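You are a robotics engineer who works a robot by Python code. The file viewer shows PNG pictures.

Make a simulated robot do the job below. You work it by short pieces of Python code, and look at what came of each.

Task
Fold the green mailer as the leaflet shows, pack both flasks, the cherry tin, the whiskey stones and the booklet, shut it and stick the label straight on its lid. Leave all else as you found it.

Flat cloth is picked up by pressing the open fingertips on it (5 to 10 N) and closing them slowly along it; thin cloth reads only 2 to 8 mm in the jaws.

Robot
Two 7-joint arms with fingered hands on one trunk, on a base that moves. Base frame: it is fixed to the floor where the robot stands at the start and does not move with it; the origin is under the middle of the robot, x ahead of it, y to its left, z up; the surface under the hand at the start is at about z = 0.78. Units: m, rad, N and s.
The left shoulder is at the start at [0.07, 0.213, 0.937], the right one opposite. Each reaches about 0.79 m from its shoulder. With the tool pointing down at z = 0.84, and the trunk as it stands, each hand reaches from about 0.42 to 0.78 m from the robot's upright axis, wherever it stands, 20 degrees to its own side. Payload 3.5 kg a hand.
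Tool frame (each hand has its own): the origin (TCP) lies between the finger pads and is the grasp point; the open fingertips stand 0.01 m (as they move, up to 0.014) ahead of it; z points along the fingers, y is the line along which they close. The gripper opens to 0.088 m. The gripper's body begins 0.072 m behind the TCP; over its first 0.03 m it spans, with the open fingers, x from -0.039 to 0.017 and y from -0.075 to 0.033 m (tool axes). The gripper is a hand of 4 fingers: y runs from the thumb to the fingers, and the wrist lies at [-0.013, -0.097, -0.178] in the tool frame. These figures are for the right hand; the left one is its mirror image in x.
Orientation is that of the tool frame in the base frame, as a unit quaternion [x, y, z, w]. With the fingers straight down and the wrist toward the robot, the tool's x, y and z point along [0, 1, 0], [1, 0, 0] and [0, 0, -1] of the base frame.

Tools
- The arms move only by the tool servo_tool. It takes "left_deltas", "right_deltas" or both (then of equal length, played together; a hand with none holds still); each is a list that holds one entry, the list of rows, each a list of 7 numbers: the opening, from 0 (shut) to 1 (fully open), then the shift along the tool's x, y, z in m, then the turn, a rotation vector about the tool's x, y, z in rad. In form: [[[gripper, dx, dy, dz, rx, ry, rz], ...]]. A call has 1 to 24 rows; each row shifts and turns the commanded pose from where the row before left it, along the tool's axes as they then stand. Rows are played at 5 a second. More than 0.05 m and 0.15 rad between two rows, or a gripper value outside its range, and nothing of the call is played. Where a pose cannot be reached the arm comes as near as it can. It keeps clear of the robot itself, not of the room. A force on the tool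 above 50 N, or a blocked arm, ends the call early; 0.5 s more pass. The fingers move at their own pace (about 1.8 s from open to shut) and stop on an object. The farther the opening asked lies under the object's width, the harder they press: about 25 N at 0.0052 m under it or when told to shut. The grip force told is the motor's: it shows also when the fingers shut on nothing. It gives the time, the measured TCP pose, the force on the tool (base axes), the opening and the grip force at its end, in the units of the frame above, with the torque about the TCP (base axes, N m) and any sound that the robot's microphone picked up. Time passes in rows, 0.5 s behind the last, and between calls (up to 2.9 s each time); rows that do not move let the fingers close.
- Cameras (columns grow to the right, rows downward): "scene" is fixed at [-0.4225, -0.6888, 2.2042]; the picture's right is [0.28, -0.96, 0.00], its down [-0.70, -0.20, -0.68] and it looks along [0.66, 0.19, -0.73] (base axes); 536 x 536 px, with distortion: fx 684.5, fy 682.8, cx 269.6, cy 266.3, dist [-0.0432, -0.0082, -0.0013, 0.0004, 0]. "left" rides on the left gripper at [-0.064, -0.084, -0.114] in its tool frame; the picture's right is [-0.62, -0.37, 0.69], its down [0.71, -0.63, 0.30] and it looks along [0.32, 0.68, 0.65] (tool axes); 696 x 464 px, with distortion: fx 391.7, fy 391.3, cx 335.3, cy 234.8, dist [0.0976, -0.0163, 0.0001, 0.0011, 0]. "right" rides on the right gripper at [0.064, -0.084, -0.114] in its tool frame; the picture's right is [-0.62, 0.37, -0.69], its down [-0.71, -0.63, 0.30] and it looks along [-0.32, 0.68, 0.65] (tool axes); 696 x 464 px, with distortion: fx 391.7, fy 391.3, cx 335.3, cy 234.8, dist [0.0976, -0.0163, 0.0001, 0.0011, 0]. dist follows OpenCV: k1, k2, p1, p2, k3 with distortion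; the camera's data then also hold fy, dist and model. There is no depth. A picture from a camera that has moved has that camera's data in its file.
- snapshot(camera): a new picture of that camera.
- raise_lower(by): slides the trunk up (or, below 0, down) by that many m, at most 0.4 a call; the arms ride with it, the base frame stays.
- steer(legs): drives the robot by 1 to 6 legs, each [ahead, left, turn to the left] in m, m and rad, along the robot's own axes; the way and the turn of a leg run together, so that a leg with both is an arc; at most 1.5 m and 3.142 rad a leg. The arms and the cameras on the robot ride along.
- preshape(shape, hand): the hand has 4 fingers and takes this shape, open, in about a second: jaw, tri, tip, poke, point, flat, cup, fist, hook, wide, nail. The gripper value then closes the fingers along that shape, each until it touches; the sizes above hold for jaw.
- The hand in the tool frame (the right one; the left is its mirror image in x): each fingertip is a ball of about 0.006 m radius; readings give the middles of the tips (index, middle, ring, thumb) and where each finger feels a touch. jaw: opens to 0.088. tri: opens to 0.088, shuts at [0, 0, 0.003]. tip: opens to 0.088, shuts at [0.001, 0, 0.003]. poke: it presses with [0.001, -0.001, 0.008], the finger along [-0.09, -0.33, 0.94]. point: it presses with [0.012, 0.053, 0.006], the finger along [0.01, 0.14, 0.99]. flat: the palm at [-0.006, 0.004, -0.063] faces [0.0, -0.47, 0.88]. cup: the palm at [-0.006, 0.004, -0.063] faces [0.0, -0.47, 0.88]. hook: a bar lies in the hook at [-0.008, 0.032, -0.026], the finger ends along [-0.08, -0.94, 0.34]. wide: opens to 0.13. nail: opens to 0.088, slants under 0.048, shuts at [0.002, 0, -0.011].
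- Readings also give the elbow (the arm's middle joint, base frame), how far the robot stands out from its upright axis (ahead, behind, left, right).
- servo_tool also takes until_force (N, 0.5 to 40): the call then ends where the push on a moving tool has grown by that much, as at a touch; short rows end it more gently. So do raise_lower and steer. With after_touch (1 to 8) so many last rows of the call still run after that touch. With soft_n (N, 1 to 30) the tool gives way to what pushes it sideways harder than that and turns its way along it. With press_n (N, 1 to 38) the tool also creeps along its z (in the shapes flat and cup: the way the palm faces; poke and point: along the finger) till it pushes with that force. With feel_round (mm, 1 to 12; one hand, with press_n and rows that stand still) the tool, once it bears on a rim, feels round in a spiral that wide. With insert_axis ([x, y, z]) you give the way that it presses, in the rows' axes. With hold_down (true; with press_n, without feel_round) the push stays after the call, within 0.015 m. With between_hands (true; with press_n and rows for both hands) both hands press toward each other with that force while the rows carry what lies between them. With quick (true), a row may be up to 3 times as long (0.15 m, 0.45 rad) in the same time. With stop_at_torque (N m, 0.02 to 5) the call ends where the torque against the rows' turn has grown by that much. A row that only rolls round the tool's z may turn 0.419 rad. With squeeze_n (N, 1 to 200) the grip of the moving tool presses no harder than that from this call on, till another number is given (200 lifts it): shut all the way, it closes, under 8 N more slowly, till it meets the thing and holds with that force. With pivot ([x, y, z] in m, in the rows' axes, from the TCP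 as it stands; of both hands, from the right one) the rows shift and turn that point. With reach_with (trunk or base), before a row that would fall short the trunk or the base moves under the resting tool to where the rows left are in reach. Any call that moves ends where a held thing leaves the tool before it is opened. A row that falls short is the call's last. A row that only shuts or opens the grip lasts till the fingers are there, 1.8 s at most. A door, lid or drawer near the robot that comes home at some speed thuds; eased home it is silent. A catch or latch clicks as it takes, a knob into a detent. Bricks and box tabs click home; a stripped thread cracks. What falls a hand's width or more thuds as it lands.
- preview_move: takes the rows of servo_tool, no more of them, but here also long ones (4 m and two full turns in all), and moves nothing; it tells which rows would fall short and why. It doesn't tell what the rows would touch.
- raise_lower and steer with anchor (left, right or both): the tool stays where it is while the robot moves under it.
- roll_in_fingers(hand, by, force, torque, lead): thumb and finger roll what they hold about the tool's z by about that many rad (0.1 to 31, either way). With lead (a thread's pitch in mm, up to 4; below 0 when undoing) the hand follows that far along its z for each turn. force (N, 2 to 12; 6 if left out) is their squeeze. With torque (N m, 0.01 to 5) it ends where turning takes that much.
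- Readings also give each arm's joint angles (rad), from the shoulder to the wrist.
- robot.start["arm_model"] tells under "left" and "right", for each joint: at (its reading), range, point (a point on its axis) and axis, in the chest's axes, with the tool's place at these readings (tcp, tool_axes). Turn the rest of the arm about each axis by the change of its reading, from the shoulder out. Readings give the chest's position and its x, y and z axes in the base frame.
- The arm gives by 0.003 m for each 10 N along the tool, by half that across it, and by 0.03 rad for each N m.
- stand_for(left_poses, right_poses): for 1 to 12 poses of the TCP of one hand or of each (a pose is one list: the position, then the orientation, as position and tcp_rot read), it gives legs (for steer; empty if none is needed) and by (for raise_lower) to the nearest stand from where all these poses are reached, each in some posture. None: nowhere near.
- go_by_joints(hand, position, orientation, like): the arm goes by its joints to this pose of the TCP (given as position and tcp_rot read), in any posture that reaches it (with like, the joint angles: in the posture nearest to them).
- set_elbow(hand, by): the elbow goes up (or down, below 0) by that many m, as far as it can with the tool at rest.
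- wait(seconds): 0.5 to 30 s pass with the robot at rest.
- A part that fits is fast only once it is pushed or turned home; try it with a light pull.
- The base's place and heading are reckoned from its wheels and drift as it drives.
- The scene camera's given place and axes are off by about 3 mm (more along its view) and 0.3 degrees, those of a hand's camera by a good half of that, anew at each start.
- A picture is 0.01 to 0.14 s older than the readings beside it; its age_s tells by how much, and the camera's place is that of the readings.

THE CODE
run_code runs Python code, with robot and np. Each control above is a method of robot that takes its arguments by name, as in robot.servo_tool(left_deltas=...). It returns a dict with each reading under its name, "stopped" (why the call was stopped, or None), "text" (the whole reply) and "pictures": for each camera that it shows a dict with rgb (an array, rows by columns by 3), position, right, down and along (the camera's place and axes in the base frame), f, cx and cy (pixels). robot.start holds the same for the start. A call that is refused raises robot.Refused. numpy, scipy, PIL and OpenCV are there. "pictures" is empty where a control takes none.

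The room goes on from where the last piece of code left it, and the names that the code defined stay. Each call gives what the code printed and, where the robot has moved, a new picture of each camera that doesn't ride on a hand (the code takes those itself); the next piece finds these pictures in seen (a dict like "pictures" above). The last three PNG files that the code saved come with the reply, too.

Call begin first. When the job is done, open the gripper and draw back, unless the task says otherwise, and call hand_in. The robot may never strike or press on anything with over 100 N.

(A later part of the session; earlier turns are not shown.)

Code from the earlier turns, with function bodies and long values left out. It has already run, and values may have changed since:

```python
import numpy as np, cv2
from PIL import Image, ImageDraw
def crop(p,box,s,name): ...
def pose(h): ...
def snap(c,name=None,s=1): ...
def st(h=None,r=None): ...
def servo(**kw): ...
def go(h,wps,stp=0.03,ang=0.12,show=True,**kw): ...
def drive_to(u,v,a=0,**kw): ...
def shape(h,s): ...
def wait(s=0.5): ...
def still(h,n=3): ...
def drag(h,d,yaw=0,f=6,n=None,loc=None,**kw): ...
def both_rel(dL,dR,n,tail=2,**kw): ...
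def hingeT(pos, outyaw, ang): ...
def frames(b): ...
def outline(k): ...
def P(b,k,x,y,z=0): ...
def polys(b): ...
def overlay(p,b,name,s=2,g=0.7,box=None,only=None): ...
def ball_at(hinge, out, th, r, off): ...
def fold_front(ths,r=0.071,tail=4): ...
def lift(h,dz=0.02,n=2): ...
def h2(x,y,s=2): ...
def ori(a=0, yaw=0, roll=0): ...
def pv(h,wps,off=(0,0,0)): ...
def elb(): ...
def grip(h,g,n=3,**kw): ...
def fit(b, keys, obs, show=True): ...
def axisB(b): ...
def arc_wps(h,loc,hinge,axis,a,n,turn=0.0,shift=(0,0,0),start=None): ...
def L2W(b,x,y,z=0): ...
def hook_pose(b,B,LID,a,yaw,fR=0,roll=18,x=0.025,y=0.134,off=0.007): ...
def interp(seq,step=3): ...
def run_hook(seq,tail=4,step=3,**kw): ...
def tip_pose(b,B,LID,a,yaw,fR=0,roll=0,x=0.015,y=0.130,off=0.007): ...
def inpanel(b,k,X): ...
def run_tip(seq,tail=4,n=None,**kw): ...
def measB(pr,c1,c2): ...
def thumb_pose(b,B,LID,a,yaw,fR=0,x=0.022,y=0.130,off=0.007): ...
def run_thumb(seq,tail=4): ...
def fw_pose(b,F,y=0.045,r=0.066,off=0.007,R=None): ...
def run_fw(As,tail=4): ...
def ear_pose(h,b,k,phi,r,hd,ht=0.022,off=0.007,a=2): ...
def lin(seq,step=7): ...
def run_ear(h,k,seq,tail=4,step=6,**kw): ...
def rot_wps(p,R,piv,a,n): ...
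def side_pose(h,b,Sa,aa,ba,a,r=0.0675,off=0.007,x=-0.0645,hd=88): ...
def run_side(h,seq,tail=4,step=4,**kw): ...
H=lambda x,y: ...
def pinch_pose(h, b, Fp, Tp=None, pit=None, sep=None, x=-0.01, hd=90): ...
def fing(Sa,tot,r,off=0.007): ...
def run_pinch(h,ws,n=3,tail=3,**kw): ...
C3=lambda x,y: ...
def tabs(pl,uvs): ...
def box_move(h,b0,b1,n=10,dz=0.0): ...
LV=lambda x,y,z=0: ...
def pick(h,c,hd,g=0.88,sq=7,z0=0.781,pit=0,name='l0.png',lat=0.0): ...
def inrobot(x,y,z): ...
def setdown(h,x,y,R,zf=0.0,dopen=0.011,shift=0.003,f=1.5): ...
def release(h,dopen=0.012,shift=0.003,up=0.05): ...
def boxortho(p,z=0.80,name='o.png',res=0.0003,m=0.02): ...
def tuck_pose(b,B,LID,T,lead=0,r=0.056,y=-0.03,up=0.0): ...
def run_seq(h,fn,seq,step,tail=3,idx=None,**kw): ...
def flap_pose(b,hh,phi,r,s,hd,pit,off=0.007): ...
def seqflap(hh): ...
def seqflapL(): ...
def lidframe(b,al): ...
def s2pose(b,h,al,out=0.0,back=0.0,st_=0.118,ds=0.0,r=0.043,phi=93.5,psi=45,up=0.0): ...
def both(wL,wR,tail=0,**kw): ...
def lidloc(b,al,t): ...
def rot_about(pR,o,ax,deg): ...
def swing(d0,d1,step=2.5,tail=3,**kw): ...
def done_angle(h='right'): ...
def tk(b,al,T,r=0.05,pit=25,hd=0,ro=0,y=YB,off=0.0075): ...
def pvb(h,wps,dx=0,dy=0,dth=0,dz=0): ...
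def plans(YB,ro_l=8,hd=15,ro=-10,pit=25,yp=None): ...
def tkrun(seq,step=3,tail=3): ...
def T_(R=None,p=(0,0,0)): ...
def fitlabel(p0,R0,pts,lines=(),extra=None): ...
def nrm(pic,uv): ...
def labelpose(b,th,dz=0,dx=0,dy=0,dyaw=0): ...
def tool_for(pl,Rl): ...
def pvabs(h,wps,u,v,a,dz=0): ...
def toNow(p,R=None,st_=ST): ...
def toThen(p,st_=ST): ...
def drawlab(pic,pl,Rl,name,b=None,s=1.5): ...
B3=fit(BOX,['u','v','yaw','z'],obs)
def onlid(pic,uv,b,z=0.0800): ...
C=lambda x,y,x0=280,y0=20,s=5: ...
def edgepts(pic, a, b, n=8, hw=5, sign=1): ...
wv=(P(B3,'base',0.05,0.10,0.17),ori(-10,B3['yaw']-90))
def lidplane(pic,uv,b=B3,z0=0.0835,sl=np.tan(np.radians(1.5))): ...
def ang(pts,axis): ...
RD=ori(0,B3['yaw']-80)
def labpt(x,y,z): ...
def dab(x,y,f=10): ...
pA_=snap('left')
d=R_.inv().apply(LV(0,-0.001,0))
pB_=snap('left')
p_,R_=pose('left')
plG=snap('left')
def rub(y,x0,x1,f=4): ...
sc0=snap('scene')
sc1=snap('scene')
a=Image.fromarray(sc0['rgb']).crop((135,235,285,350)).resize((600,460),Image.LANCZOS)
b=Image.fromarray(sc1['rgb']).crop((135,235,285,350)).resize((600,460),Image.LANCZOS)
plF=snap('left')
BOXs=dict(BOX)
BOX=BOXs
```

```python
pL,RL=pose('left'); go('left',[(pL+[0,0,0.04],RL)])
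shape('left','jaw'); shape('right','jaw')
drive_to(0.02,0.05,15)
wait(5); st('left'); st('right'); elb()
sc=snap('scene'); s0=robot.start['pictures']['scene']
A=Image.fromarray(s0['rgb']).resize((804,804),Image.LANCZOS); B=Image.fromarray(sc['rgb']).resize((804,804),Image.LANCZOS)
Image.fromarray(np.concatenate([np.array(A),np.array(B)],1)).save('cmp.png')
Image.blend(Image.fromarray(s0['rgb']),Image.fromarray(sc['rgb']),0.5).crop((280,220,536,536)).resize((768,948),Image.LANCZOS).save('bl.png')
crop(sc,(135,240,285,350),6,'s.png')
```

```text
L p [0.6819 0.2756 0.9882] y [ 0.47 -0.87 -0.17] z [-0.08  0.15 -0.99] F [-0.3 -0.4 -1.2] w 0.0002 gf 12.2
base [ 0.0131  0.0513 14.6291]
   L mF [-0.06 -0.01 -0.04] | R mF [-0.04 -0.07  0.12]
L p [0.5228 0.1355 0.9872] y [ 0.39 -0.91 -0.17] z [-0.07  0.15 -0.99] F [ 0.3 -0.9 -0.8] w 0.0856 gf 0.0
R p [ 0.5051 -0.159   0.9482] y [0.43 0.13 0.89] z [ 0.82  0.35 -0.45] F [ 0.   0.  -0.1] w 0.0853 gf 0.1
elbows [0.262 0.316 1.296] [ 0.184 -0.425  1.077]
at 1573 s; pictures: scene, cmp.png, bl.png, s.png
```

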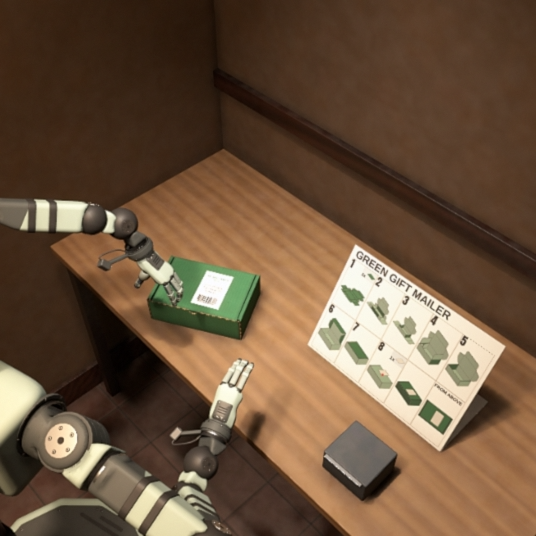

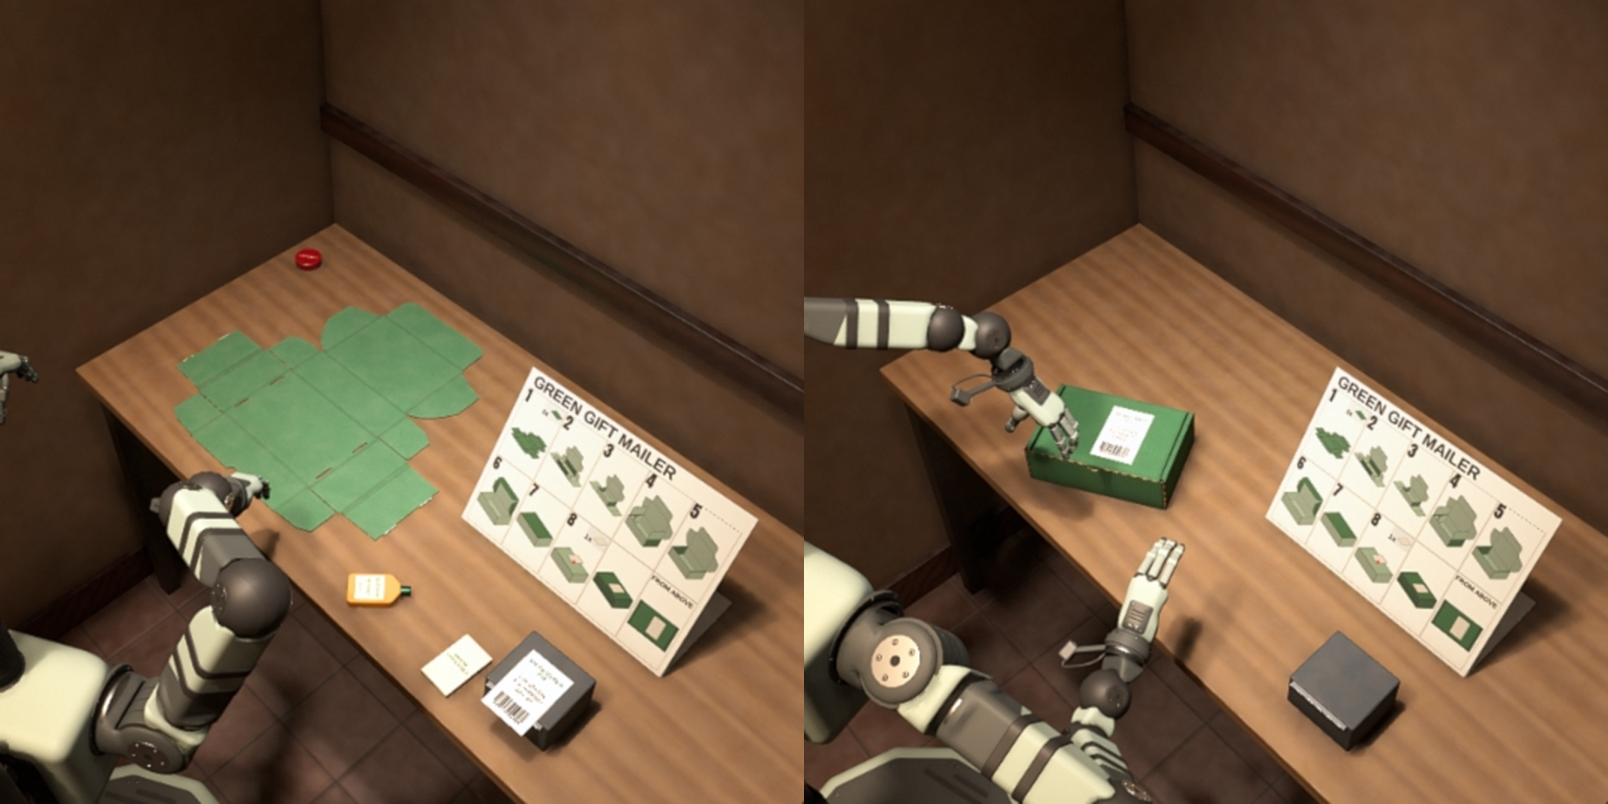

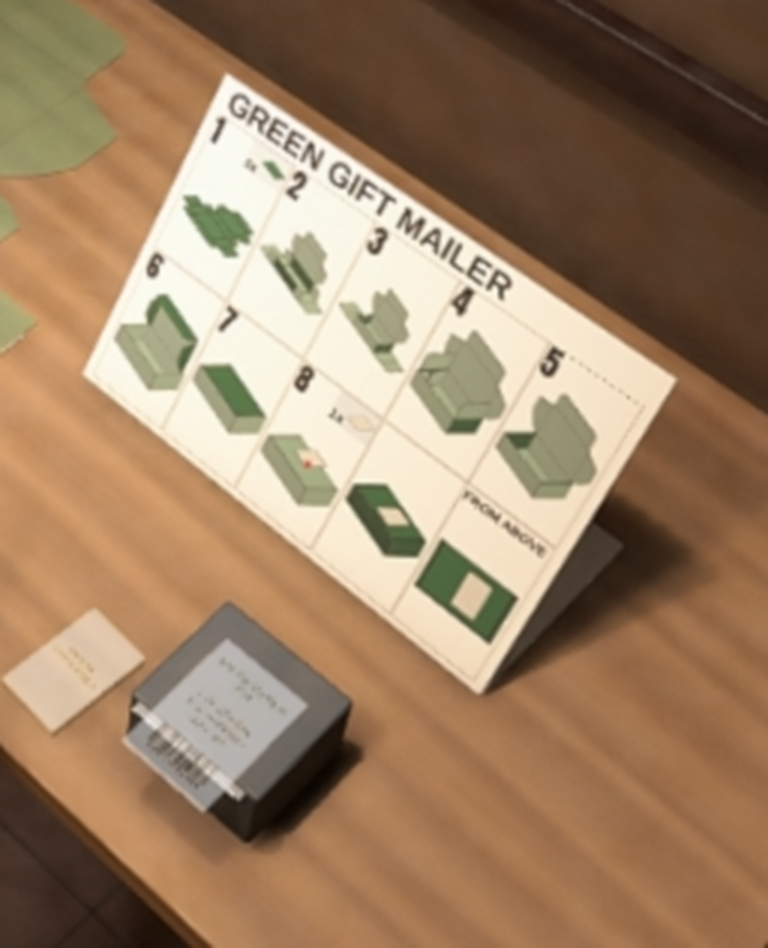

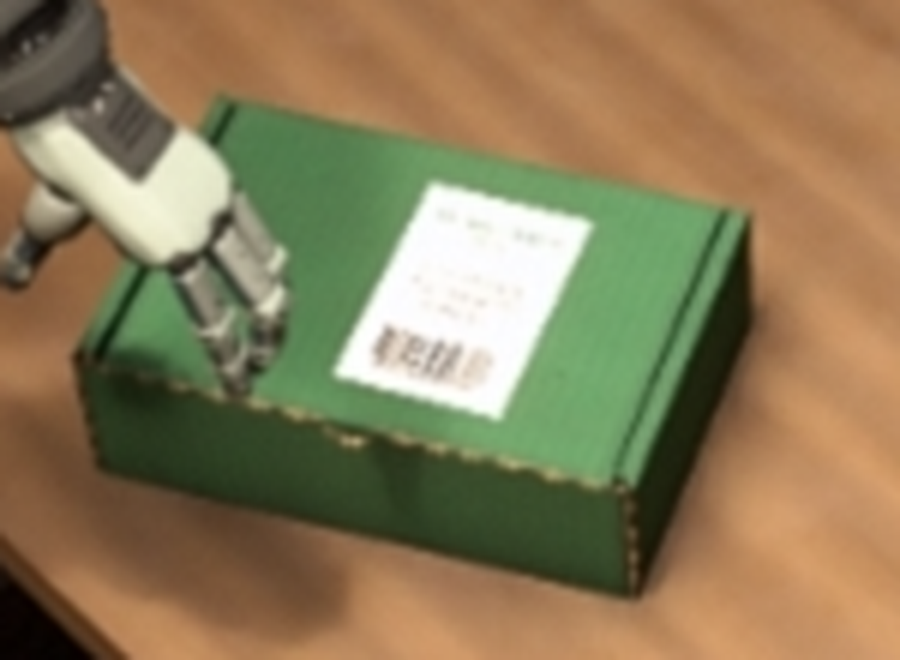

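Request:
hand_in()

```text
Handed in.
```

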